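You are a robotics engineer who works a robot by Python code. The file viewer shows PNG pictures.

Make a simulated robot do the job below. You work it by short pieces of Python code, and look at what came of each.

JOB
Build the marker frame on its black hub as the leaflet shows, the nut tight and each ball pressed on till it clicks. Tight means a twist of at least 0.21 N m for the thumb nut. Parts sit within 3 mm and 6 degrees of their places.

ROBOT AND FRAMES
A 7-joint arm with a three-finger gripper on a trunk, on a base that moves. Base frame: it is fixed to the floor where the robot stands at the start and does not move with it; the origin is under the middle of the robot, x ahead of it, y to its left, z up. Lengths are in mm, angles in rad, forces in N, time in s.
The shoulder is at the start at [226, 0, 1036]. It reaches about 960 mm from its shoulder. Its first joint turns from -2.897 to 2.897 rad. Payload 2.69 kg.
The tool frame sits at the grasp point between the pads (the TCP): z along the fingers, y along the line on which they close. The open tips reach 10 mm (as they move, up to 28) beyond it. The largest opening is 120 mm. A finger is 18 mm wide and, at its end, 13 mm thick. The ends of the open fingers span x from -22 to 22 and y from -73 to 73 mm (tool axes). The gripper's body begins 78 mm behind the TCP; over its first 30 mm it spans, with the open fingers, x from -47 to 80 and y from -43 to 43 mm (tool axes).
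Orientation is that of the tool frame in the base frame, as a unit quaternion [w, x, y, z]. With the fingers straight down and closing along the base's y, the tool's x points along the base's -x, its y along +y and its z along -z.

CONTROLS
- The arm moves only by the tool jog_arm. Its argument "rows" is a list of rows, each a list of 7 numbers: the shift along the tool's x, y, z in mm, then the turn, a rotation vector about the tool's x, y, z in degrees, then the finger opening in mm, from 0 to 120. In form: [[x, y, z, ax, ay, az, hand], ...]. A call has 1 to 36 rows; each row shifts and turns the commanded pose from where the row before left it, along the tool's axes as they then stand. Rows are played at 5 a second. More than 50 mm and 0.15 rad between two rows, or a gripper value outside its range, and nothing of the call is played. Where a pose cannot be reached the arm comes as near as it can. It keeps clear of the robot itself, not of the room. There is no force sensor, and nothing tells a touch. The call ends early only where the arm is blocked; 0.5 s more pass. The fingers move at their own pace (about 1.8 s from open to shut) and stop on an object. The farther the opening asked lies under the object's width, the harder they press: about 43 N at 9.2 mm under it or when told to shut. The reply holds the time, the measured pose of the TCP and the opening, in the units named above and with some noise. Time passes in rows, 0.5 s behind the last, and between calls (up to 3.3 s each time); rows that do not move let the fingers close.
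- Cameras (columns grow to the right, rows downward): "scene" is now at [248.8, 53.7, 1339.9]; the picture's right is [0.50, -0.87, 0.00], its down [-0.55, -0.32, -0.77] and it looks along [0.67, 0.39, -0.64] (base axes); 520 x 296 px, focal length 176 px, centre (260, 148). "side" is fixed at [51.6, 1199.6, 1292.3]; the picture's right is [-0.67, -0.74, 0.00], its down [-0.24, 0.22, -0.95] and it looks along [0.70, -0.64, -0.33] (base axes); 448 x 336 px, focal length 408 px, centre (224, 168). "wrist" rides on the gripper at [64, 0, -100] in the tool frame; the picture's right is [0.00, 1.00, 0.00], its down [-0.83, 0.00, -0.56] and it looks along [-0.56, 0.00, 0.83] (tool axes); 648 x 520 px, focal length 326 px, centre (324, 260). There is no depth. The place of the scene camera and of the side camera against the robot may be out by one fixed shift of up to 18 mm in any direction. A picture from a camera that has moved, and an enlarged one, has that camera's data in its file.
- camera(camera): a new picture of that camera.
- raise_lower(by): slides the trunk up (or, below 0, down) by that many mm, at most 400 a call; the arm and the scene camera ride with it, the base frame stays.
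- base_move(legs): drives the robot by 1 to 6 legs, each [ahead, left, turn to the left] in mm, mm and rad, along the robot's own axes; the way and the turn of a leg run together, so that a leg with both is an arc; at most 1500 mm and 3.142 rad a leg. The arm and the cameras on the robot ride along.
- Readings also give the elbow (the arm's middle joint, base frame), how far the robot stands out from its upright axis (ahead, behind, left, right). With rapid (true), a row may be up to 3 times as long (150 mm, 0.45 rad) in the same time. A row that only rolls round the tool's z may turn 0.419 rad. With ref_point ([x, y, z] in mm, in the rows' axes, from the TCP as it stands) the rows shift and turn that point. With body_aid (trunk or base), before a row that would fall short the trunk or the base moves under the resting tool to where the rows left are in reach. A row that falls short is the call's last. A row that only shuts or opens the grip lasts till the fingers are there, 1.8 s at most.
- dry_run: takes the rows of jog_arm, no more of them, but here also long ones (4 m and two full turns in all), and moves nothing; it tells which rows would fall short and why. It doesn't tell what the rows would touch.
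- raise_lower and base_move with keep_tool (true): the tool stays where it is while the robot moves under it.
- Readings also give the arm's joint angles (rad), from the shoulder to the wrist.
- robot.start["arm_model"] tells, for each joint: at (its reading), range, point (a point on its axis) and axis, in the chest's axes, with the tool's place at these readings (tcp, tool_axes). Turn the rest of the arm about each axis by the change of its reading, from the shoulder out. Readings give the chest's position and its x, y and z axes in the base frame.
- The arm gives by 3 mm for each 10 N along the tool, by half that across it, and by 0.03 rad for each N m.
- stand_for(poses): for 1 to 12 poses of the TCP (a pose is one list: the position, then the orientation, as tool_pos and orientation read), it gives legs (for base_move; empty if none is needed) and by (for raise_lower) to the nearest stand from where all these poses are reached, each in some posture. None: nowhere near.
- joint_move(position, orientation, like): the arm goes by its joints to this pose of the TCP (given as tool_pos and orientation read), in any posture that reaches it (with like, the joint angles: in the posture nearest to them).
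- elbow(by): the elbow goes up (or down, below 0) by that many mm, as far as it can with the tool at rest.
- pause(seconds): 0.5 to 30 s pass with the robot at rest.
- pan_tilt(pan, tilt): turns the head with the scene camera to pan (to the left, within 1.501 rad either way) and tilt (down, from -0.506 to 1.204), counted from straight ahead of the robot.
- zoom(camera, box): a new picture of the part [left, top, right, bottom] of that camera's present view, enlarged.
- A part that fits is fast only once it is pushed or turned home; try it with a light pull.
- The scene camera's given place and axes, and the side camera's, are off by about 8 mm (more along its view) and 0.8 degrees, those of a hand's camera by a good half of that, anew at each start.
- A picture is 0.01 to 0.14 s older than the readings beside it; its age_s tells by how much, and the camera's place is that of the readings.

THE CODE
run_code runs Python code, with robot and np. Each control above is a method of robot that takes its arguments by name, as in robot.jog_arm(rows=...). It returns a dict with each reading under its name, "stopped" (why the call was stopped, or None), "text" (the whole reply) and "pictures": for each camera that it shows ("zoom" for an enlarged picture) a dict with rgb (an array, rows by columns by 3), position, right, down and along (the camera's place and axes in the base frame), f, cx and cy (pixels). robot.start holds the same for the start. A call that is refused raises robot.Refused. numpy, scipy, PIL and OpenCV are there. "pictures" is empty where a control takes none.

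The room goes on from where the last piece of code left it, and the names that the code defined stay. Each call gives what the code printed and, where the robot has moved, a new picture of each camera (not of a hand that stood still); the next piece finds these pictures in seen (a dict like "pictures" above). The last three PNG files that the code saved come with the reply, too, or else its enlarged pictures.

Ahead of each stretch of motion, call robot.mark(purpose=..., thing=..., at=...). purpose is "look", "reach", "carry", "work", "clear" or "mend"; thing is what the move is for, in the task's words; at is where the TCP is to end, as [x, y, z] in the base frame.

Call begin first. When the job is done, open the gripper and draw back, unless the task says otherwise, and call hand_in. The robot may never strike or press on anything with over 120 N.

Request:
begin()

```text
The code runs in /workdir/runs/start0.
time: 0.0
tool_pos: [531.2, -78.0, 1122.3]
orientation: [0.0, 0.0, 1.0, 0.0]
finger_gap: 120.0
joint angles: [-0.96, 2.042, 0.897, 1.993, 0.827, 1.897, 1.812]
elbow: [429.3, 238.2, 1219.3]
trunk travel left (down, up): [-613.0, 0.0]
robot x, y, heading: [-0.7, -2.0, 0.002]
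stands out: [579.0, 306.0, 306.0, 306.0]
chest position: [126.0, -0.6, 1036.8]
chest axes: [[1.0, 0.0, 0.0], [0.0, 1.0, 0.0], [0.0, 0.0, 1.0]]
head pan, tilt: [0.524, 0.691]
at 0 s; pictures: scene, wrist, side
```

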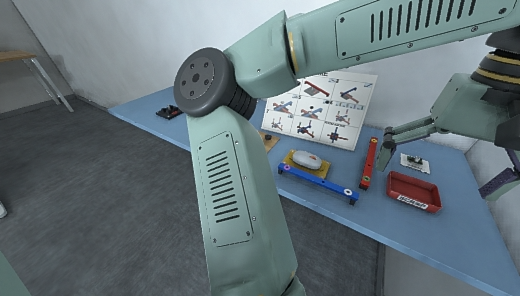

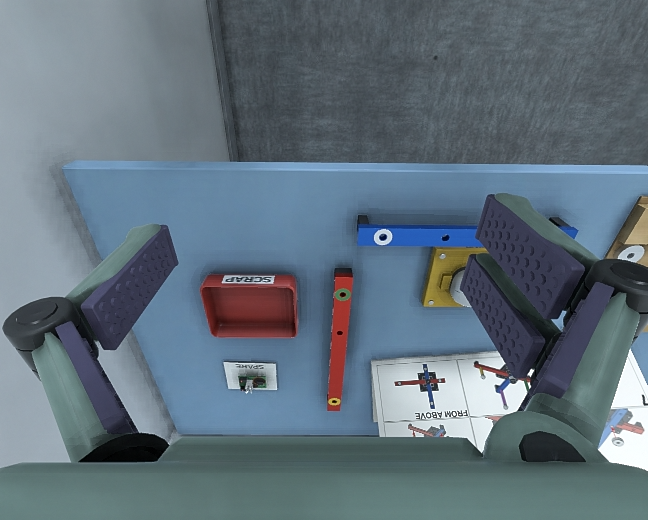

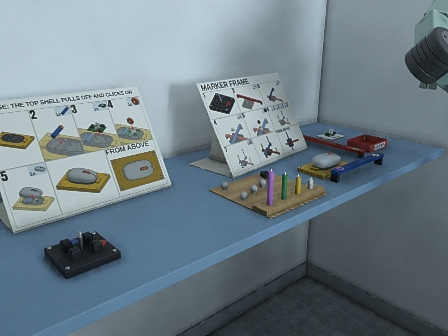

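```python
from PIL import Image
import json
print(robot.start.keys())
for k,v in robot.start.items():
    if k not in('pictures',): print(k, v)
def sv(p,name):
    Image.fromarray(np.asarray(p['rgb']).astype(np.uint8)).save(name)
def zoom(cam,box,name):
    r=robot.zoom(camera=cam,box=box)
    p=r['pictures']['zoom']; sv(p,name); 
    print(name,p['rgb'].shape,{k:v for k,v in p.items() if k!='rgb'})
    return p
z1=zoom('scene',[255,60,385,160],'z1.png')
z2=zoom('side',[190,65,315,185],'z2.png')
z3=zoom('side',[30,210,135,290],'z3.png')
```

```text
dict_keys(['stopped', 'text', 'time', 'tool_pos', 'orientation', 'finger_gap', 'joint angles', 'elbow', 'trunk travel left (down, up)', 'robot x, y, heading', 'stands out', 'chest position', 'chest axes', 'head pan, tilt', 'pictures', 'arm_model'])
stopped None
text time: 0.0
tool_pos: [531.2, -78.0, 1122.3]
orientation: [0.0, 0.0, 1.0, 0.0]
finger_gap: 120.0
joint angles: [-0.96, 2.042, 0.897, 1.993, 0.827, 1.897, 1.812]
elbow: [429.3, 238.2, 1219.3]
trunk travel left (down, up): [-613.0, 0.0]
robot x, y, heading: [-0.7, -2.0, 0.002]
stands out: [579.0, 306.0, 306.0, 306.0]
chest position: [126.0, -0.6, 1036.8]
chest axes: [[1.0, 0.0, 0.0], [0.0, 1.0, 0.0], [0.0, 0.0, 1.0]]
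head pan, tilt: [0.524, 0.691]
time 0.0
tool_pos [531.2, -78.0, 1122.3]
orientation [0.0, 0.0, 1.0, 0.0]
finger_gap 120.0
joint angles [-0.96, 2.042, 0.897, 1.993, 0.827, 1.897, 1.812]
elbow [429.3, 238.2, 1219.3]
trunk travel left (down, up) [-613.0, 0.0]
robot x, y, heading [-0.7, -2.0, 0.002]
stands out [579.0, 306.0, 306.0, 306.0]
chest position [126.0, -0.6, 1036.8]
chest axes [[1.0, 0.0, 0.0], [0.0, 1.0, 0.0], [0.0, 0.0, 1.0]]
head pan, tilt [0.524, 0.691]
arm_model {'at': [-0.95941, 2.04204, 0.89762, 1.99264, 0.82641, 1.89752, 1.812], 'range': [[-2.86234, 2.86234], [-1.15192, 2.16421], [-2.56563, 2.56563], [0.03491, 2.56563], [-2.86234, 2.86234], [-2.00713, 2.00713], [-3.00197, 3.00197]], 'point': [[100.0, 0.0, 100.0], [100.0, 0.0, 0.0], [155.2, 78.8, 49.0], [301.0, 238.6, 183.0], [350.4, 146.3, 242.7], [405.8, -78.8, 321.2], [405.8, -78.8, 251.2]], 'axis': [[0.0, 0.0, -1.0], [0.8188, -0.574, 0.0], [0.5115, 0.7296, 0.454], [0.7143, -0.0673, -0.6966], [0.2263, -0.9197, 0.3209], [0.971, 0.239, 0.0001], [0.0, 0.0001, -1.0]], 'slides': [False, False, False, False, False, False, False], 'tcp': [405.8, -78.8, 85.8], 'tool_axes': [[-1.0, -0.0001, 0.0], [-0.0001, 1.0, 0.0001], [0.0, 0.0001, -1.0]]}
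z1.png (296, 520, 3) {'position': array([ 248.8,   53.7, 1339.9]), 'right': array([ 0.5005, -0.8658,  0.    ]), 'down': array([-0.552 , -0.3191, -0.7704]), 'along': array([ 0.667 ,  0.3855, -0.6376]), 'f': 522.2, 'cx': 82.4, 'cy': 260.5, 'age_s': 0.023}
z2.png (336, 448, 3) {'position': array([  51.6, 1199.6, 1292.3]), 'right': array([-0.6724, -0.7402,  0.    ]), 'down': array([-0.2406,  0.2185, -0.9457]), 'along': array([ 0.7   , -0.6359, -0.325 ]), 'f': 1142.7, 'cx': 144.2, 'cy': 288.4, 'age_s': 0.055}
z3.png (336, 448, 3) {'position': array([  51.6, 1199.6, 1292.3]), 'right': array([-0.6724, -0.7402,  0.    ]), 'down': array([-0.2406,  0.2185, -0.9457]), 'along': array([ 0.7   , -0.6359, -0.325 ]), 'f': 1714.0, 'cx': 818.3, 'cy': -176.4, 'age_s': 0.055}
at 0 s; pictures: z1.png, z2.png, z3.png
```

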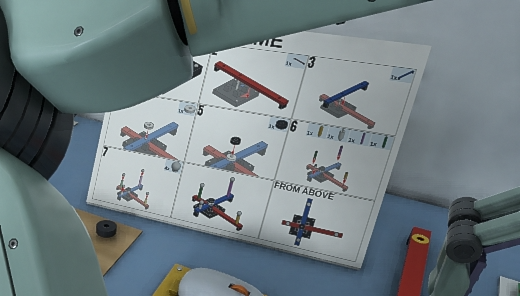

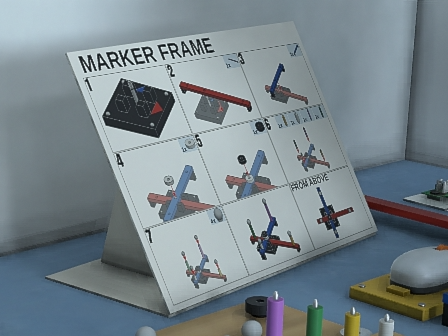

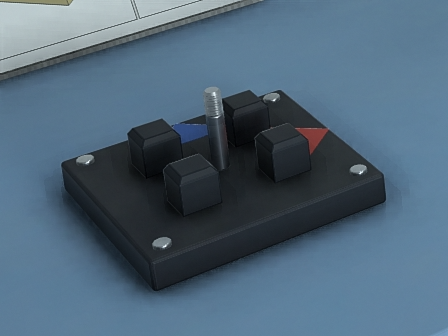

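```python
def zoomq(cam,box):
    r=robot.zoom(camera=cam,box=box)
    return r['pictures']['zoom']
def big(p,name,s=2):
    im=Image.fromarray(np.asarray(p['rgb']).astype(np.uint8))
    im.resize((im.width*s,im.height*s),Image.LANCZOS).save(name)
big(zoomq('scene',[300,105,375,150]),'z1.png')
big(zoomq('scene',[290,70,380,120]),'z2.png')
big(zoomq('scene',[255,90,335,140]),'z3.png')
```

```text
at 0 s; pictures: z1.png, z2.png, z3.png
```

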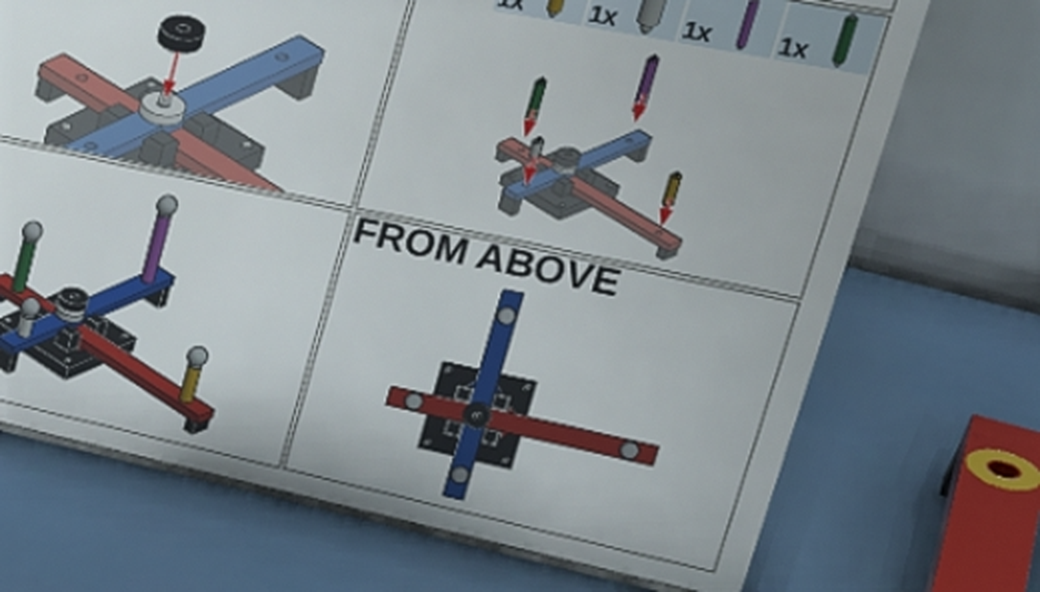

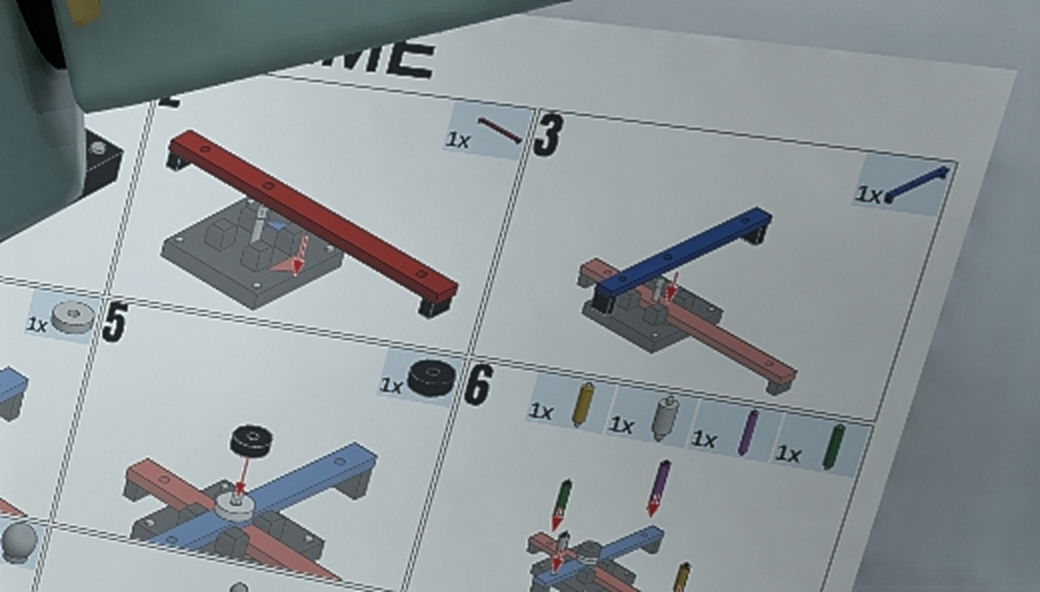

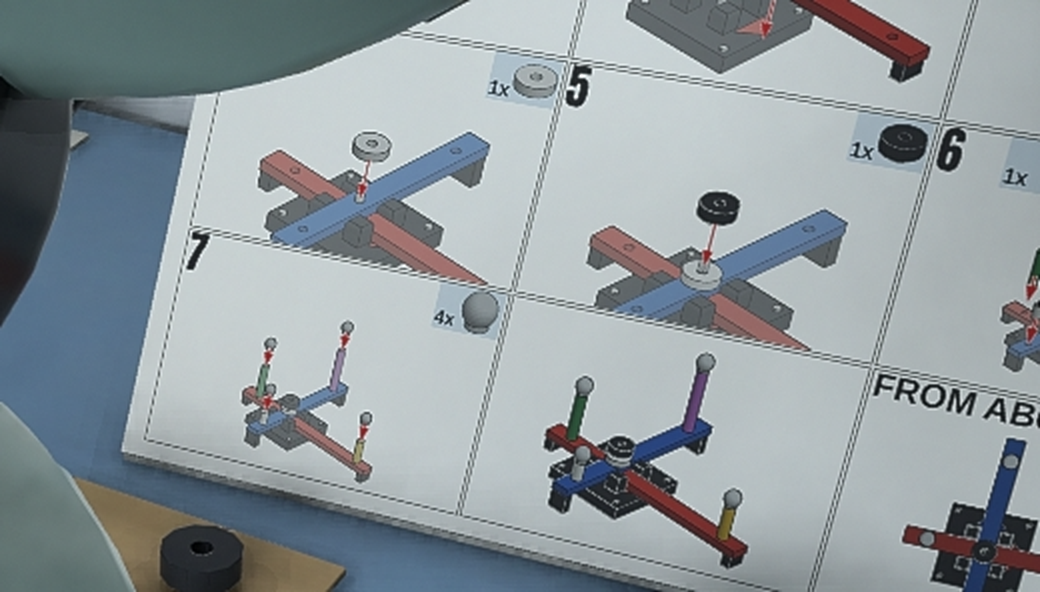

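```python
big(zoomq('side',[205,155,335,230]),'z1.png')
big(zoomq('wrist',[370,340,550,445]),'z2.png')
big(zoomq('side',[280,115,400,190]),'z3.png')
```

```text
at 0 s; pictures: z1.png, z2.png, z3.png
```

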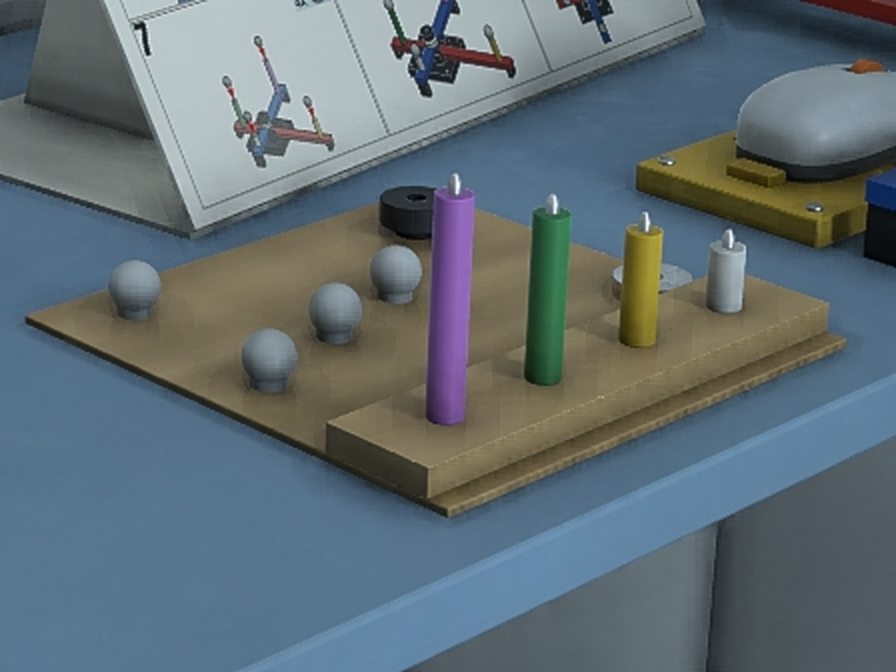

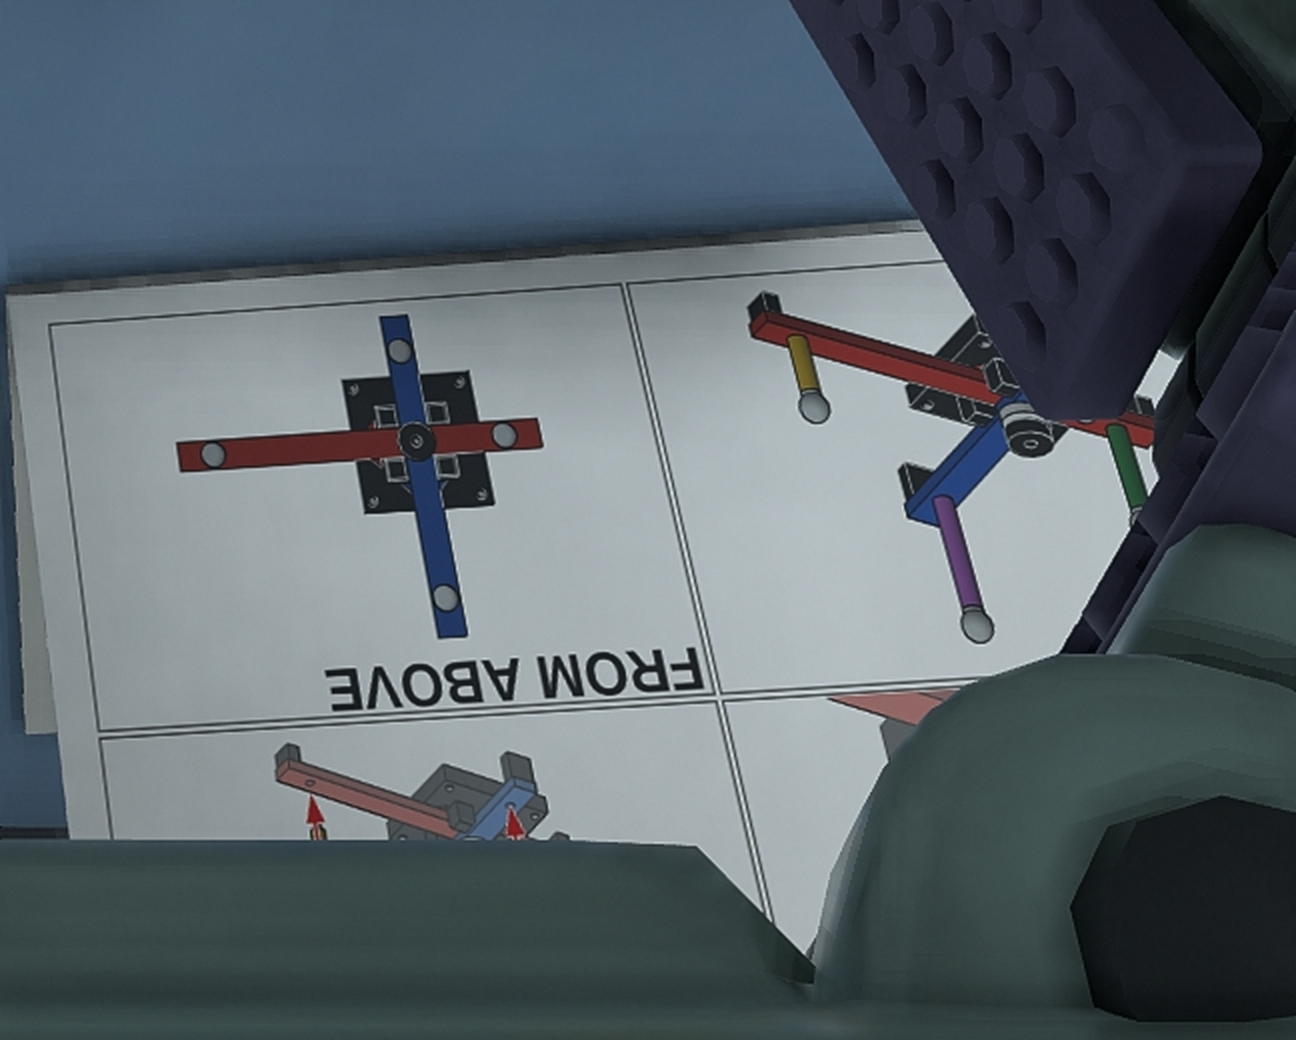

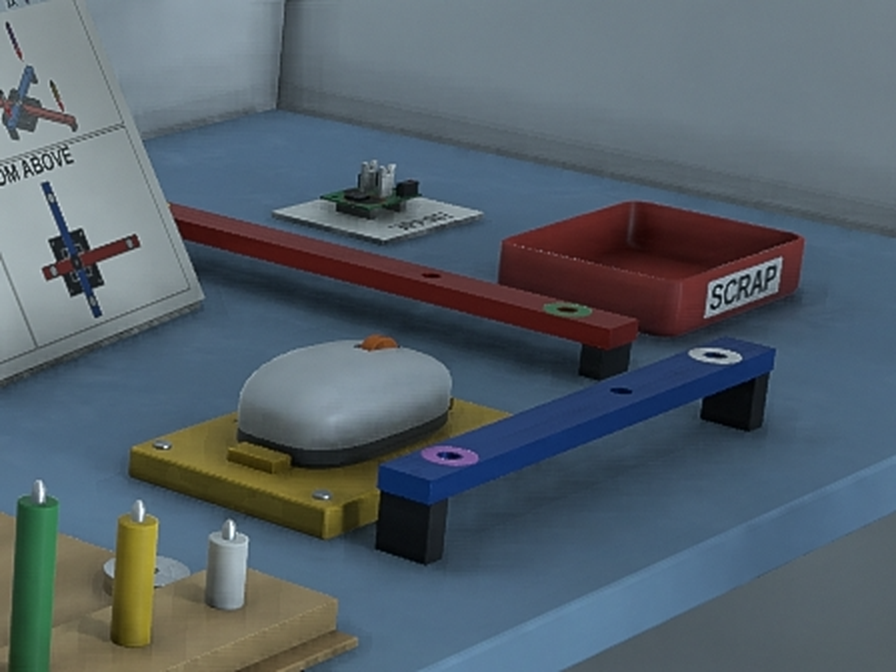

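```python
import cv2
from scipy.spatial.transform import Rotation as Ro
from scipy.optimize import least_squares
np.set_printoptions(precision=2,suppress=True,linewidth=150)
def ray(p,u,v):
    d=np.array(p['along'])+np.array(p['right'])*(u-p['cx'])/p['f']+np.array(p['down'])*(v-p['cy'])/p['f']
    return np.array(p['position'],float),d/np.linalg.norm(d)
def onz(p,u,v,z):
    o,d=ray(p,u,v); return o+d*(z-o[2])/d[2]
def proj(p,X):
    X=np.asarray(X,float)-np.array(p['position']); zz=X@np.array(p['along'])
    return np.stack([p['cx']+p['f']*(X@np.array(p['right']))/zz,p['cy']+p['f']*(X@np.array(p['down']))/zz],-1)
def tri(obs):
    A=np.zeros((3,3));b=np.zeros(3);rs=[]
    for p,u,v in obs:
        o,d=ray(p,u,v);M=np.eye(3)-np.outer(d,d);A+=M;b+=M@o;rs.append((o,M))
    X=np.linalg.solve(A,b)
    return X,[round(float(np.linalg.norm(M@(X-o))),2) for o,M in rs]
S0=robot.start['pictures']
print({k:{a:b for a,b in v.items() if a!='rgb'} for k,v in S0.items()})
W1=zoomq('wrist',[310,200,590,424]); big(W1,'z1.png')
C1=zoomq('scene',[255,125,405,210]); big(C1,'z2.png')
D1=zoomq('side',[280,115,400,190]); big(D1,'z3.png')
```

```text
{'scene': {'position': array([ 248.8,   53.7, 1339.9]), 'right': array([ 0.5 , -0.87,  0.  ]), 'down': array([-0.55, -0.32, -0.77]), 'along': array([ 0.67,  0.39, -0.64]), 'f': 176.4, 'cx': 260.0, 'cy': 148.0, 'age_s': 0.023}, 'wrist': {'position': array([ 465.9,  -78.5, 1223.2]), 'right': array([-0.,  1.,  0.]), 'down': array([0.83, 0.  , 0.56]), 'along': array([ 0.56,  0.  , -0.83]), 'f': 326.4, 'cx': 324.0, 'cy': 260.0, 'age_s': 0.039}, 'side': {'position': array([  51.6, 1199.6, 1292.3]), 'right': array([-0.67, -0.74,  0.  ]), 'down': array([-0.24,  0.22, -0.95]), 'along': array([ 0.7 , -0.64, -0.33]), 'f': 408.1, 'cx': 224.0, 'cy': 168.0, 'age_s':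 0.055}}
at 0 s; pictures: z1.png, z2.png, z3.png
```

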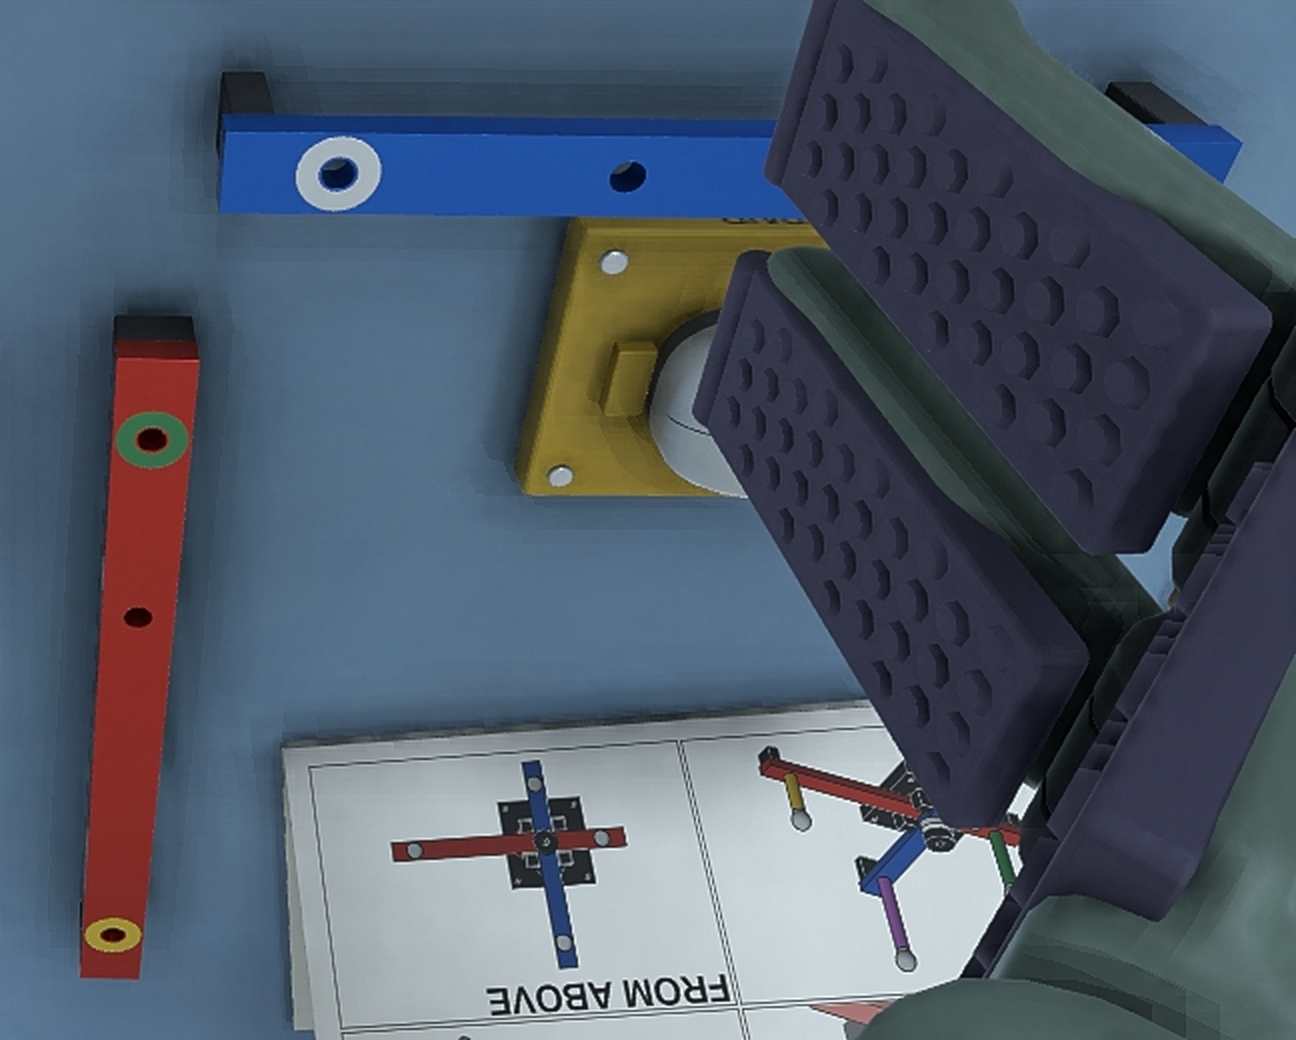

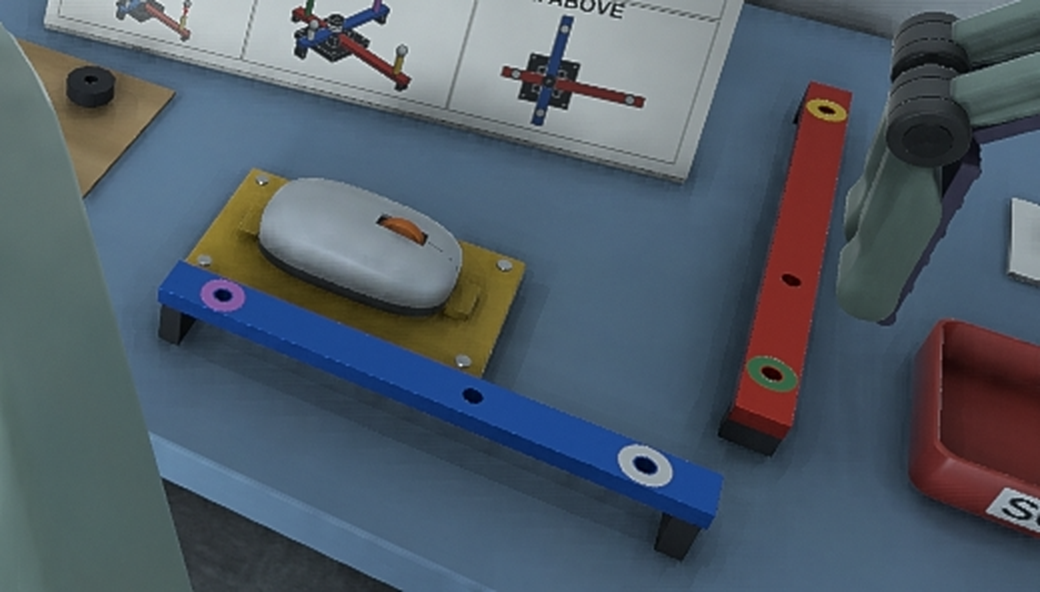

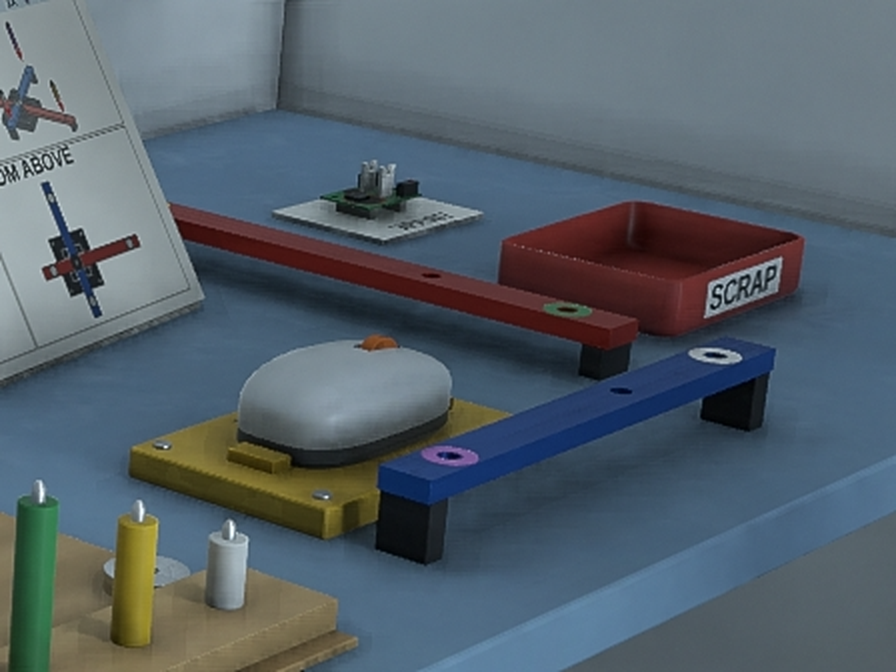

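```python
feat={'white':[(W1,338,174),(C1,645,465),(D1,714,355)],
'bmid':[(W1,627,176),(C1,473,396),(D1,621,391)],
'green':[(W1,151,439),(C1,772,373),(D1,567,310)],
'rmid':[(W1,138,617),(C1,791,280),(D1,431,275)],
'yellow':[(W1,113,935),(C1,826,110)],
'purple':[(C1,223,295),(D1,449,456)],
'scr1':[(W1,614,262),(C1,463,360)],'scr2':[(W1,560,476),(C1,504,265)]}
for k,o in feat.items():
    o=[(p,u/2,v/2) for p,u,v in o]
    print(k,tri(o), [tri([o[i],o[j]]) for i in range(len(o)) for j in range(i)] if len(o)>2 else '')
C2=zoomq('scene',[140,90,200,130]); big(C2,'z1.png')
D2=zoomq('side',[40,220,125,284]); big(D2,'z2.png')
D3=zoomq('side',[195,85,270,140]); big(D3,'z3.png')
```

```text
white (array([653.66, -11.1 , 903.85]), [4.59, 3.81, 1.66]) [(array([643.4 , -12.08, 916.94]), [2.81, 2.81]), (array([652.34, -10.07, 902.34]), [2.78, 2.78]), (array([657.26, -12.62, 903.54]), [1.28, 1.28])]
bmid (array([655.75,  61.54, 902.17]), [5.34, 3.96, 1.8]) [(array([648.36,  59.06, 910.93]), [3.97, 3.97]), (array([654.39,  62.  , 900.55]), [3.42, 3.42]), (array([658.97,  61.19, 902.7 ]), [1.26, 1.26])]
green (array([747.71, -54.03, 894.11]), [6.08, 4.46, 2.77]) [(array([724.92, -52.98, 916.01]), [2.97, 2.97]), (array([746.15, -51.93, 892.82]), [4.02, 4.02]), (array([752.96, -57.23, 893.78]), [0.53, 0.53])]
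rmid (array([820.97, -55.87, 893.93]), [7.01, 4.39, 4.0]) [(array([790.93, -54.57, 917.36]), [3.39, 3.39]), (array([819.33, -53.27, 893.04]), [5.11, 5.11]), (array([826.86, -59.55, 894.05]), [0.5, 0.5])]
yellow (array([949.61, -59.04, 916.52]), [4.14, 4.14]) 
purple (array([661.91, 185.02, 901.83]), [1.14, 1.14]) 
scr1 (array([685.45,  69.29, 892.03]), [4.11, 4.11]) 
scr2 (array([759.64,  68.45, 892.52]), [4.15, 4.15])
at 0 s; pictures: z1.png, z2.png, z3.png
```

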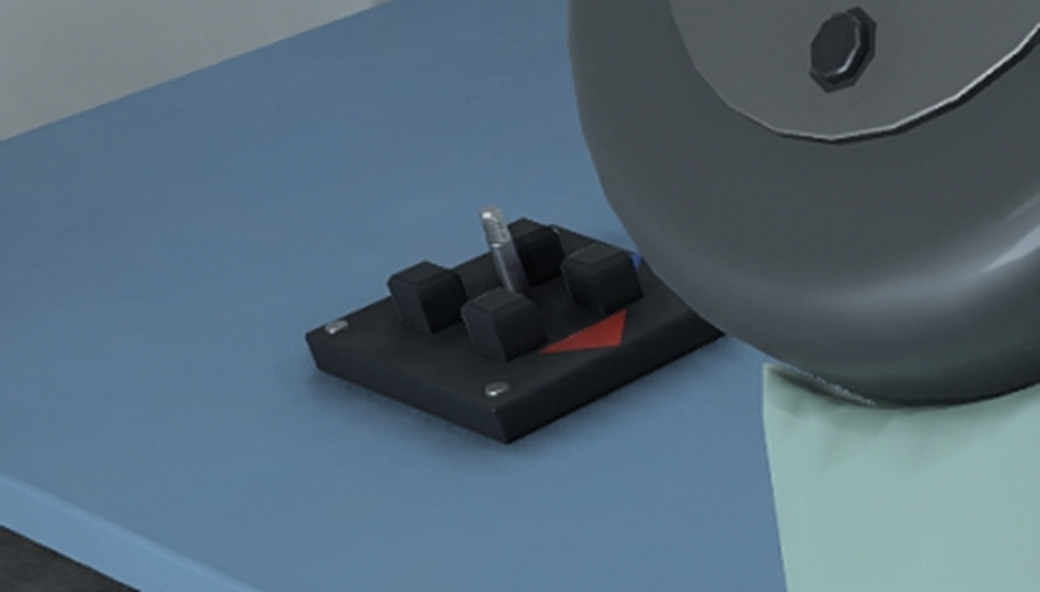

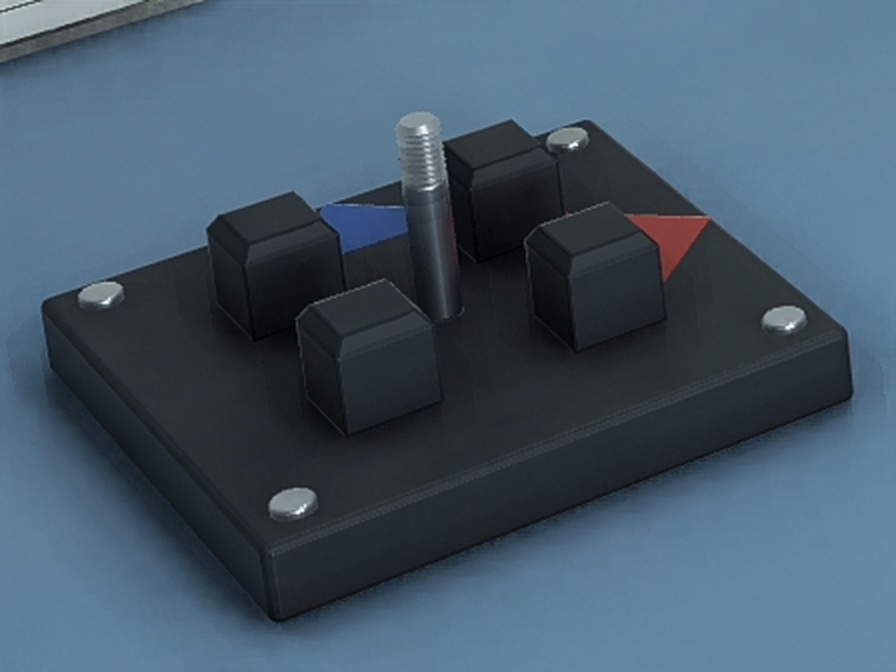

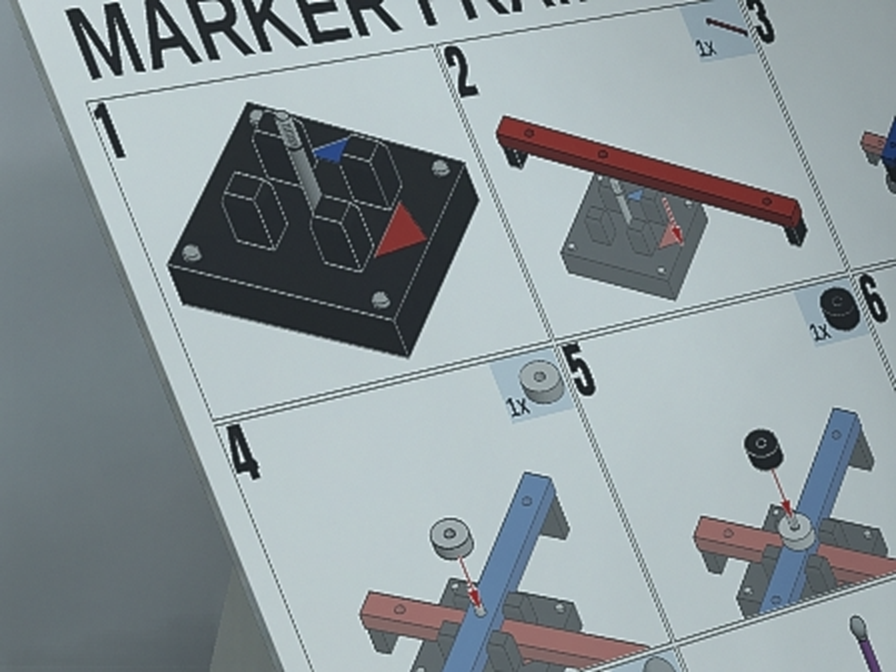

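```python
def T2(*o): return tri([(p,u/2,v/2) for p,u,v in o])
print('stud top',T2((C2,490,213),(D2,418,124)))
print('screw -x+y',T2((C2,336,326),(D2,293,502)))
print('screw -x-y',T2((C2,497,389),(D2,784,319)))
print('red tip',T2((C2,619,346),(D2,710,217)))
for n,(u,v) in dict(a=(293,502),b=(784,319),c=(567,139),d=(101,294)).items(): print(n,onz(D2,u/2,v/2,884))
print('hub bottom', T2((C2,508,442),(D2,853,396)), T2((C2,318,368),(D2,275,622)))
D4=zoomq('side',[205,155,335,230])
for n,(u,v) in dict(purple=(446,420),green=(544,380),yel=(638,342),white=(725,308)).items(): print(n,onz(D4,u/2,v/2,885))
for n,(u,v) in dict(b1=(135,315),b2=(270,385),b3=(336,338),b4=(396,298),nut=(412,230),wash=(652,290)).items(): print(n,onz(D4,u/2,v/2,873))
print('nut',T2((C1,91,78),(D4,417,197)))
# table edge & leaflets
for n,(u,v) in dict(e1=(0,334),e2=(440,152),l1a=(15,233),l1b=(171,184),l2a=(232,177),l2b=(307,148)).items(): print(n,onz(S0['side'],u,v,870))
for n,(u,v) in dict(e1=(64,167),e2=(640,172),back=(180,434),leaf=(372,362)).items(): print(n,onz(S0['wrist'],u,v,870))
```

```text
stud top (array([767.62, 928.73, 914.3 ]), [1.7, 1.7])
screw -x+y (array([722.4 , 976.07, 875.86]), [1.01, 1.01])
screw -x-y (array([720.18, 883.25, 876.63]), [0.89, 0.89])
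red tip (array([765.87, 874.66, 875.42]), [1.64, 1.64])
a [711.16 980.13 884.  ]
b [709.95 888.43 884.  ]
c [802.74 886.75 884.  ]
d [803.93 978.43 884.  ]
hub bottom (array([712.12, 875.01, 860.91]), [0.34, 0.34]) (array([714.3 , 984.69, 859.67]), [0.83, 0.83])
purple [650.71 505.04 885.  ]
green [650.48 451.8  885.  ]
yel [650.02 397.52 885.  ]
white [648.82 344.96 885.  ]
b1 [819.72 499.67 873.  ]
b2 [734.04 509.35 873.  ]
b3 [749.35 457.78 873.  ]
b4 [762.37 409.27 873.  ]
nut [811.73 345.57 873.  ]
wash [698.32 325.64 873.  ]
nut (array([814.71, 339.25, 885.23]), [0.61, 0.61])
e1 [ 629.52 1115.85  870.  ]
e2 [ 570.15 -320.27  870.  ]
l1a [ 944.84 1002.47  870.  ]
l1b [958.88 580.04 870.  ]
l2a [883.75 411.31 870.  ]
l2b [923.07  -8.48 870.  ]
e1 [ 580.76 -362.23  870.  ]
e2 [584.03 270.62 870.  ]
back [1126.35 -367.13  870.  ]
leaf [903.67   2.23 870.  ]
at 0 s; pictures: 017_zoom.png
```

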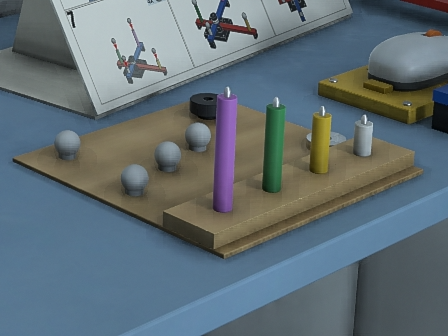

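```python
for i in range(5):
    r=robot.camera(camera='wrist'); p=r['pictures']['wrist']
    print({k:v for k,v in r.items() if k not in('pictures','text')} if i==0 else '', p['position'],np.round(p['right'],5).tolist(),np.round(p['along'],5).tolist())
print(r['text'])
def Rdown(yaw):  # yaw deg: rotation about base z from the start orientation
    return Ro.from_euler('z',yaw,degrees=True)*Ro.from_quat([0,1,0,0])
def wxyz(R):
    q=R.as_quat(); return [float(q[3]),float(q[0]),float(q[1]),float(q[2])]
poses=[[766,870,880]+wxyz(Rdown(-90)),[820,930,890]+wxyz(Rdown(0)),[655,118,915]+wxyz(Rdown(90)),[890,930,1000]+wxyz(Rdown(0)),[650,345,900]+wxyz(Rdown(0)),[650,505,1000]+wxyz(Rdown(0)),[815,340,890]+wxyz(Rdown(0)),[766,1005,960]+wxyz(Rdown(0))]
print(robot.stand_for(poses=poses))
```

```text
{'stopped': None, 'taken': ''} [ 465.9  -78.5 1223.2] [-0.0037, 1.0, 0.0002] [0.5558, 0.0023, -0.8313]
 [ 465.9  -78.5 1223.2] [-0.0037, 1.0, 0.0002] [0.5558, 0.0023, -0.8313]
 [ 465.9  -78.5 1223.2] [-0.0037, 1.0, 0.0002] [0.5558, 0.0023, -0.8313]
 [ 465.9  -78.5 1223.2] [-0.0037, 1.0, 0.0002] [0.5558, 0.0023, -0.8313]
 [ 465.9  -78.5 1223.2] [-0.0037, 1.0, 0.0002] [0.5558, 0.0023, -0.8313]
taken
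{'stopped': None, 'text': 'legs: [[225.0, 600.0, 0.0]]\nby: 0.0', 'legs': [[225.0, 600.0, 0.0]], 'by': 0.0, 'pictures': {}}
at 0 s; pictures: scene, wrist, side
```

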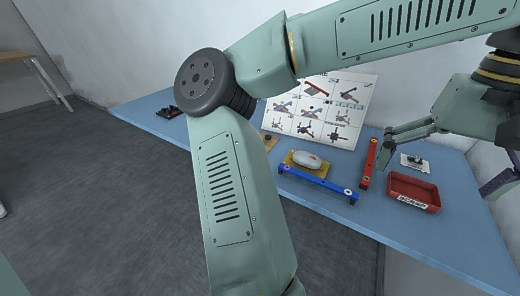

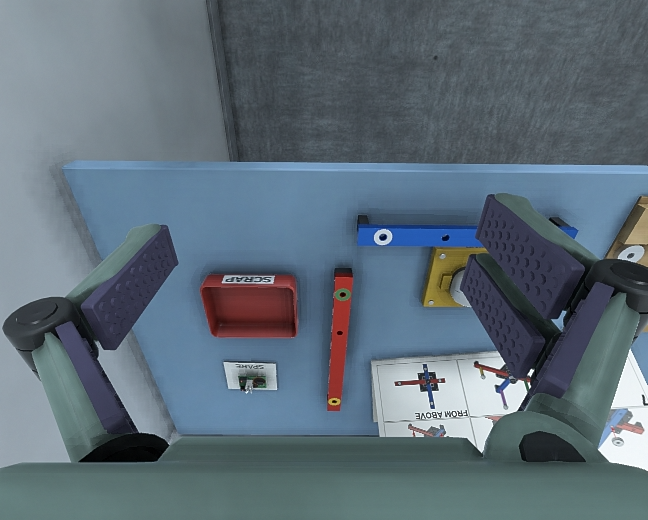

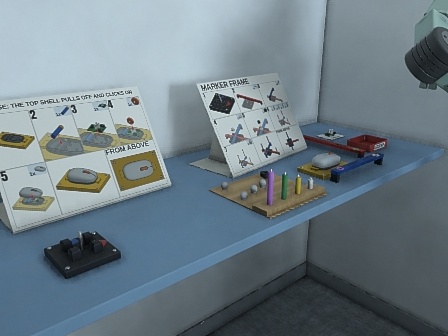

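```python
AM=robot.start['arm_model']
Q0=np.array(AM['at']);PT=np.array(AM['point']);AX=np.array(AM['axis']);AX/=np.linalg.norm(AX,axis=1)[:,None]
RG=np.array(AM['range']);TCP0=np.array(AM['tcp']);TA0=np.array(AM['tool_axes']).T
def fk(q,allp=False):
    R=np.eye(3);t=np.zeros(3);pts=[];axs=[]
    for i in range(7):
        pts.append(R@PT[i]+t);axs.append(R@AX[i])
        Ri=Ro.from_rotvec(AX[i]*(q[i]-Q0[i])).as_matrix()
        t=R@(PT[i]-Ri@PT[i])+t; R=R@Ri
    if allp: return R@TCP0+t,R@TA0,np.array(pts),np.array(axs)
    return R@TCP0+t,R@TA0
def ik(p,R,q0,chest=np.array([126,0,1036.8]),w=0.3):
    def f(q):
        P,M=fk(q)
        return np.r_[P+chest-p,300*Ro.from_matrix(M@R.as_matrix().T).as_rotvec(),w*(q-q0)]
    s=least_squares(f,np.clip(q0,RG[:,0]+1e-3,RG[:,1]-1e-3),bounds=(RG[:,0],RG[:,1]))
    return s.x,np.linalg.norm(f(s.x)[:6]),fk(s.x,True)[2][3]+chest
print(ik(np.array([880,-55,910]),Rdown(0),Q0))
for bx in (100,160,220):
  ch=np.array([126+bx,600,1036.8]);print(bx)
  for p,y in [([766,870,900],-90),([655,118,920],90),([820,930,910],0),([650,345,900],0),([650,505,1000],0),([815,340,890],0),([890,930,1030],0),([766,1005,990],0)]:
    print(p,y,*ik(np.array(p),Rdown(y),Q0,ch))
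print(robot.dry_run(rows=[[-349,23,212,0,0,0,45]])['text'])
```

```text
(array([-0.42,  1.74,  1.53,  1.  ,  1.45,  1.69,  2.55]), np.float64(0.0013203876989826666), array([ 563.77,  114.04, 1097.82]))
100
[766, 870, 900] -90 [-1.41  2.16  2.25  2.26  2.51  0.47  3.  ] 245.01899652197727 [ 403.83  902.16 1219.73]
[655, 118, 920] 90 [ 0.25  1.88  1.63  1.4   1.26  1.57 -0.08] 0.0008933667120814753 [ 649.55  479.5  1144.58]
[820, 930, 910] 0 [-1.27  1.62  1.34  1.39  1.57  1.8   3.  ] 7.117949558390917 [ 465.29  932.82 1062.27]
[650, 345, 900] 0 [-0.41  1.84  1.45  2.08  1.28  1.54  1.46] 0.00040096185619043796 [ 657.33  706.65 1135.13]
[650, 505, 1000] 0 [-0.92  1.91  1.13  2.19  1.04  1.7   1.76] 0.00016866642473276978 [ 553.11  847.49 1170.92]
[815, 340, 890] 0 [-0.3   1.74  1.52  1.56  1.4   1.62  1.87] 0.00043902592507816767 [ 674.58  672.43 1100.57]
[890, 930, 1030] 0 [-1.05  1.78  1.24  1.08  1.57  1.91  3.  ] 41.65567134572954 [ 528.83  887.13 1121.85]
[766, 1005, 990] 0 [-1.4   1.66  1.19  1.42  1.57  1.94  3.  ] 46.95757969074746 [ 419.15  946.4  1083.16]
160
[766, 870, 900] -90 [-1.28  1.58  1.3   2.47  1.53  2.01  3.  ] 273.64719011028757 [ 523.05  934.42 1050.85]
[655, 118, 920] 90 [ 0.27  1.94  1.64  1.55  1.2   1.51 -0.22] 0.0009670547037596413 [ 701.68  476.6  1163.04]
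[820, 930, 910] 0 [-1.45  1.7   1.42  1.58  1.44  1.71  2.99] 0.0005914664219174955 [ 463.21  949.44 1089.26]
[650, 345, 900] 0 [-0.4   1.89  1.43  2.23  1.23  1.49  1.3 ] 0.0004960874529673245 [ 713.36  700.69 1153.05]
[650, 505, 1000] 0 [-0.98  1.93  1.03  2.35  0.94  1.66  1.65] 0.00021018516339256905 [ 594.18  858.23 1181.02]
[815, 340, 890] 0 [-0.36  1.76  1.5   1.77  1.37  1.6   1.72] 0.00034959093056116485 [ 728.72  690.86 1108.28]
[890, 930, 1030] 0 [-1.17  1.73  1.15  1.23  1.57  2.    3.  ] 20.19675947276874 [ 553.54  912.86 1106.56]
[766, 1005, 990] 0 [-1.52  1.61  1.13  1.56  1.56  2.01  3.  ] 39.021350767930514 [ 434.43  957.18 1066.8 ]
220
[766, 870, 900] -90 [-1.33  1.59  1.26  2.57  1.43  2.01  3.  ] 258.6517855267709 [ 563.62  941.61 1053.87]
[655, 118, 920] 90 [ 0.31  1.99  1.66  1.66  1.15  1.46 -0.35] 0.0010601251497828143 [ 749.13  466.24 1181.86]
[820, 930, 910] 0 [-1.61  1.68  1.38  1.77  1.43  1.74  2.96] 0.0005752961541872971 [ 465.15  958.43 1081.34]
[650, 345, 900] 0 [-0.36  1.96  1.4   2.35  1.18  1.42  1.14] 0.0006230845094120457 [ 768.33  684.2  1177.63]
[650, 505, 1000] 0 [-1.03  1.96  0.91  2.48  0.82  1.62  1.54] 0.00027001759416654756 [ 636.98  864.07 1193.68]
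[815, 340, 890] 0 [-0.39  1.79  1.48  1.96  1.33  1.57  1.56] 0.000364897068444722 [ 783.84  700.31 1118.18]
[890, 930, 1030] 0 [-1.33  1.73  1.15  1.4   1.47  2.01  3.  ] 3.936610819273197 [ 562.34  934.83 1108.71]
[766, 1005, 990] 0 [-1.68  1.61  1.12  1.71  1.49  2.01  3.  ] 36.691695713155234 [ 439.61  960.44 1066.21]
every row is in reach
at 0 s; pictures: scene, wrist, side
```

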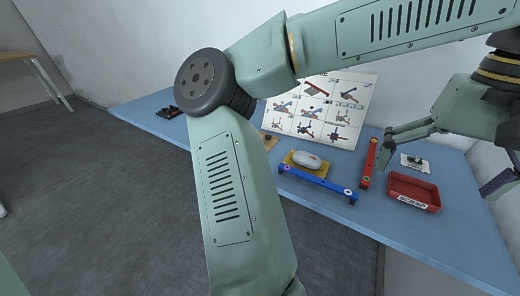

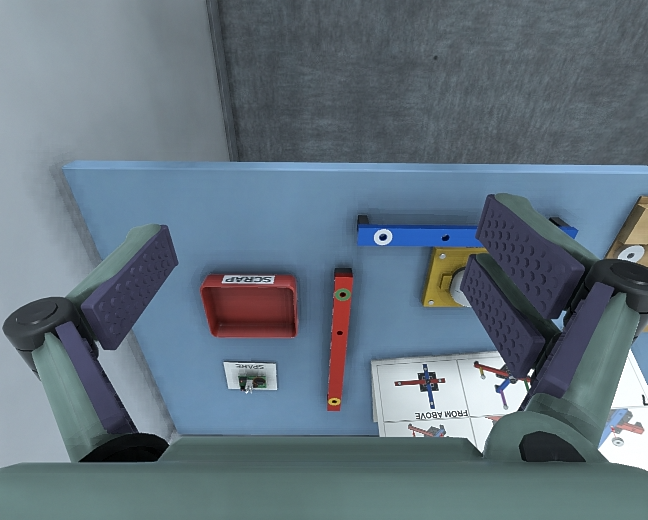

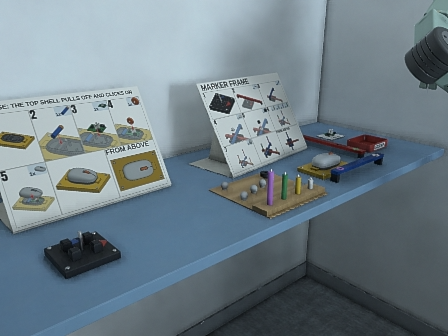

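```python
for n,(u,v) in dict(nearL=(116,357),nearR=(199,359),farL=(80,977),farR=(139,978),green=(151,439),mid=(138,617),yel=(113,935)).items(): print(n,onz(W1,u/2,v/2,894))
def Rq(o): return Ro.from_quat([o[1],o[2],o[3],o[0]])
class St: pass
st=St(); st.p=np.array(robot.start['tool_pos'],float); st.R=Rq(robot.start['orientation']); st.g=120.; st.yaw=0.; st.last=robot.start
LOG=[]
def rows_for(poses,p=None,R=None):
    p=st.p.copy() if p is None else p; R=st.R if R is None else R; rows=[]
    for P,Rn,g in poses:
        d=R.inv().apply(np.asarray(P)-p); w=(R.inv()*Rn).as_rotvec(degrees=True)
        rows.append([*map(float,d),*map(float,w),float(g)]); p=np.asarray(P,float);R=Rn
    return rows
def report(r):
    st.last=r
    Rm=Rq(r['orientation'])
    print('t',r['time'],'stop',r['stopped'],'tcp',r['tool_pos'],'err',np.array(r['tool_pos'])-st.p,'rot err',(Rm*st.R.inv()).as_rotvec(degrees=True),'gap',r['finger_gap'],'q',r['joint angles'],'elbow',r['elbow'])
def play(poses,yaw=None,**kw):
    rows=rows_for(poses)
    r=robot.jog_arm(rows=rows,**kw)
    st.p=np.asarray(poses[-1][0],float);st.R=poses[-1][1];st.g=poses[-1][2]
    if yaw is not None: st.yaw=yaw
    report(r); LOG.append((st.p.copy(),st.R,r))
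    if r['stopped']: print(r['text'])
    return r
def path(wps,v=45.,w=8.,blend=30.,start=None):
    """wps: list of (pos,yaw,gap). rounded corners, eased ends."""
    s0=start or (st.p,st.yaw,st.g)
    K=np.array([[*s0[0],s0[1],s0[2]]]+[[*a,b,c] for a,b,c in wps],float)
    seg=np.maximum(np.linalg.norm(np.diff(K[:,:3],axis=0),axis=1)/v,np.abs(np.diff(K[:,3]))/w); seg=np.maximum(seg,1e-3)
    T=np.r_[0,np.cumsum(seg)]
    dt=0.02; h=int(round(max(blend/v,1.0)/dt))
    t=np.arange(-h*dt*2,T[-1]+h*dt*2,dt)
    X=np.stack([np.interp(t,T,K[:,i]) for i in range(5)],1)
    ker=np.ones(2*h+1);ker/=ker.sum()
    Xs=np.stack([np.convolve(np.pad(X[:,i],h,mode='edge'),ker,'valid') for i in range(5)],1)
    t0,t1=-h*dt*0.6,T[-1]+h*dt; n=max(1,int(np.ceil(t1-t0)))
    ts=np.linspace(t0,t1,n+1)[1:]
    Y=np.stack([np.interp(ts,t,Xs[:,i]) for i in range(5)],1); Y[-1]=K[-1]
    return [(y[:3],Rdown(y[3]),float(np.clip(y[4],0,120))) for y in Y],K[-1,3]
def go(wps,dry=False,**kw):
    poses,yaw=path(wps,**kw)
    if dry:
        print(len(poses),robot.dry_run(rows=rows_for(poses))['text']); return poses
    return play(poses,yaw)
P=go([([820,-56,1040],0,60),([878,-56,985],0,46)],dry=True)
robot.mark(purpose='reach',thing='red bar',at=[878,-56,985])
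r=go([([820,-56,1040],0,60),([878,-56,985],0,46)])
```

```text
nearL [711.28 -63.6  894.  ]
nearR [711.88 -41.03 894.  ]
farL [1004.1   -70.63  894.  ]
farR [1004.69  -48.24  894.  ]
green [740.05 -53.08 894.  ]
mid [811.04 -54.56 894.  ]
yel [977.08 -58.7  894.  ]
11 every row is in reach
t 2.7 stop None tcp [877.1, -55.5, 982.4] err [-0.9  0.5 -2.6] rot err [ 0.    0.23 -0.23] gap 46.1 q [-0.377, 1.826, 1.468, 0.894, 1.429, 1.81, 2.601] elbow [563.1, 94.2, 1131.2]
at 3 s; pictures: scene, wrist, side
```

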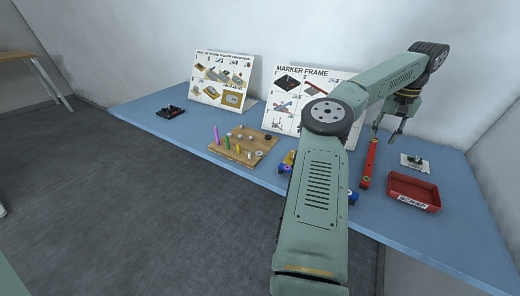

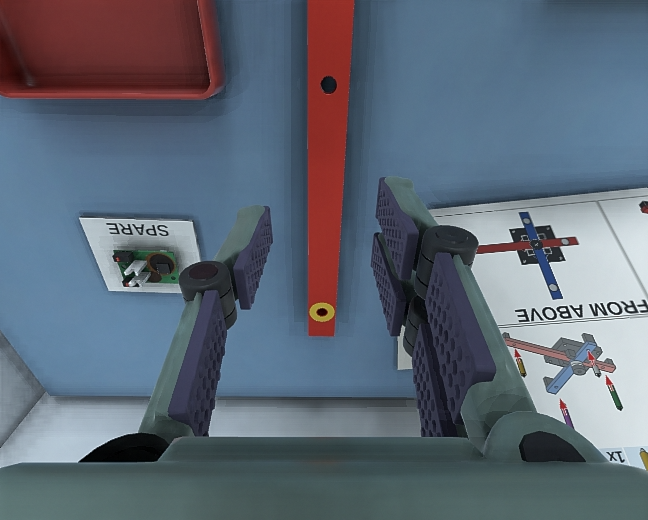

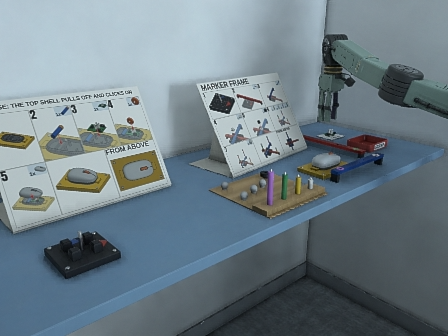

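```python
def relcam(r,p):
    Rm=Rq(r['orientation']); 
    print(r['orientation'],'cam in tool',Rm.inv().apply(p['position']-np.array(r['tool_pos'])),Rm.inv().apply(p['right']).round(4).tolist(),Rm.inv().apply(p['along']).round(4).tolist())
relcam(r,r['pictures']['wrist']); relcam(r,seen['wrist']); relcam(robot.start,S0['wrist'])
print(r['text'])
S1=dict(seen)
W2=zoomq('wrist',[220,50,440,226]); big(W2,'z1.png')
W3=zoomq('wrist',[220,190,440,366]); big(W3,'z2.png')
D5=zoomq('side',[300,85,380,145]); big(D5,'z3.png')
```

```text
Traceback (most recent call last):
  File "code10", line 5, in <module>
    relcam(r,r['pictures']['wrist']); relcam(r,seen['wrist']); relcam(robot.start,S0['wrist'])
             ~~~~~~~~~~~~~^^^^^^^^^
KeyError: 'wrist'
at 3 s; pictures: none, as the robot has not moved
```

```python
relcam(r,seen['wrist']); relcam(robot.start,S0['wrist'])
print(r['text'])
S1=dict(seen)
W2=zoomq('wrist',[220,50,440,226]); big(W2,'z1.png')
W3=zoomq('wrist',[220,190,440,366]); big(W3,'z2.png')
D5=zoomq('side',[300,85,380,145]); big(D5,'z3.png')
relcam(r,W2)
```

```text
[-0.002, 0.002, 1.0, 0.0] cam in tool [  66.01   -0.46 -102.64] [0.0042, 1.0, 0.0035] [-0.5562, -0.0007, 0.8311]
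[0.0, 0.0, 1.0, 0.0] cam in tool [  65.3   -0.5 -100.9] [0.0037, 1.0, -0.0002] [-0.5558, 0.0023, 0.8313]
time: 2.7
tool_pos: [877.1, -55.5, 982.4]
orientation: [-0.002, 0.002, 1.0, 0.0]
finger_gap: 46.1
joint angles: [-0.377, 1.826, 1.468, 0.894, 1.429, 1.81, 2.601]
elbow: [563.1, 94.2, 1131.2]
joints allow a turn about the tool's z of: [0.349, -5.585]
trunk travel left (down, up): [-613.0, 0.0]
robot x, y, heading: [-0.7, -2.0, 0.002]
stands out: [928.0, 306.0, 306.0, 306.0]
chest position: [125.9, -0.6, 1036.5]
chest axes: [[1.0, 0.0, 0.0], [0.0, 1.0, 0.0], [0.0, 0.0, 1.0]]
head pan, tilt: [0.524, 0.691]
[-0.002, 0.002, 1.0, 0.0] cam in tool [  66.01   -0.46 -102.64] [0.0042, 1.0, 0.0035] [-0.5562, -0.0007, 0.8311]
at 3 s; pictures: z1.png, z2.png, z3.png
```

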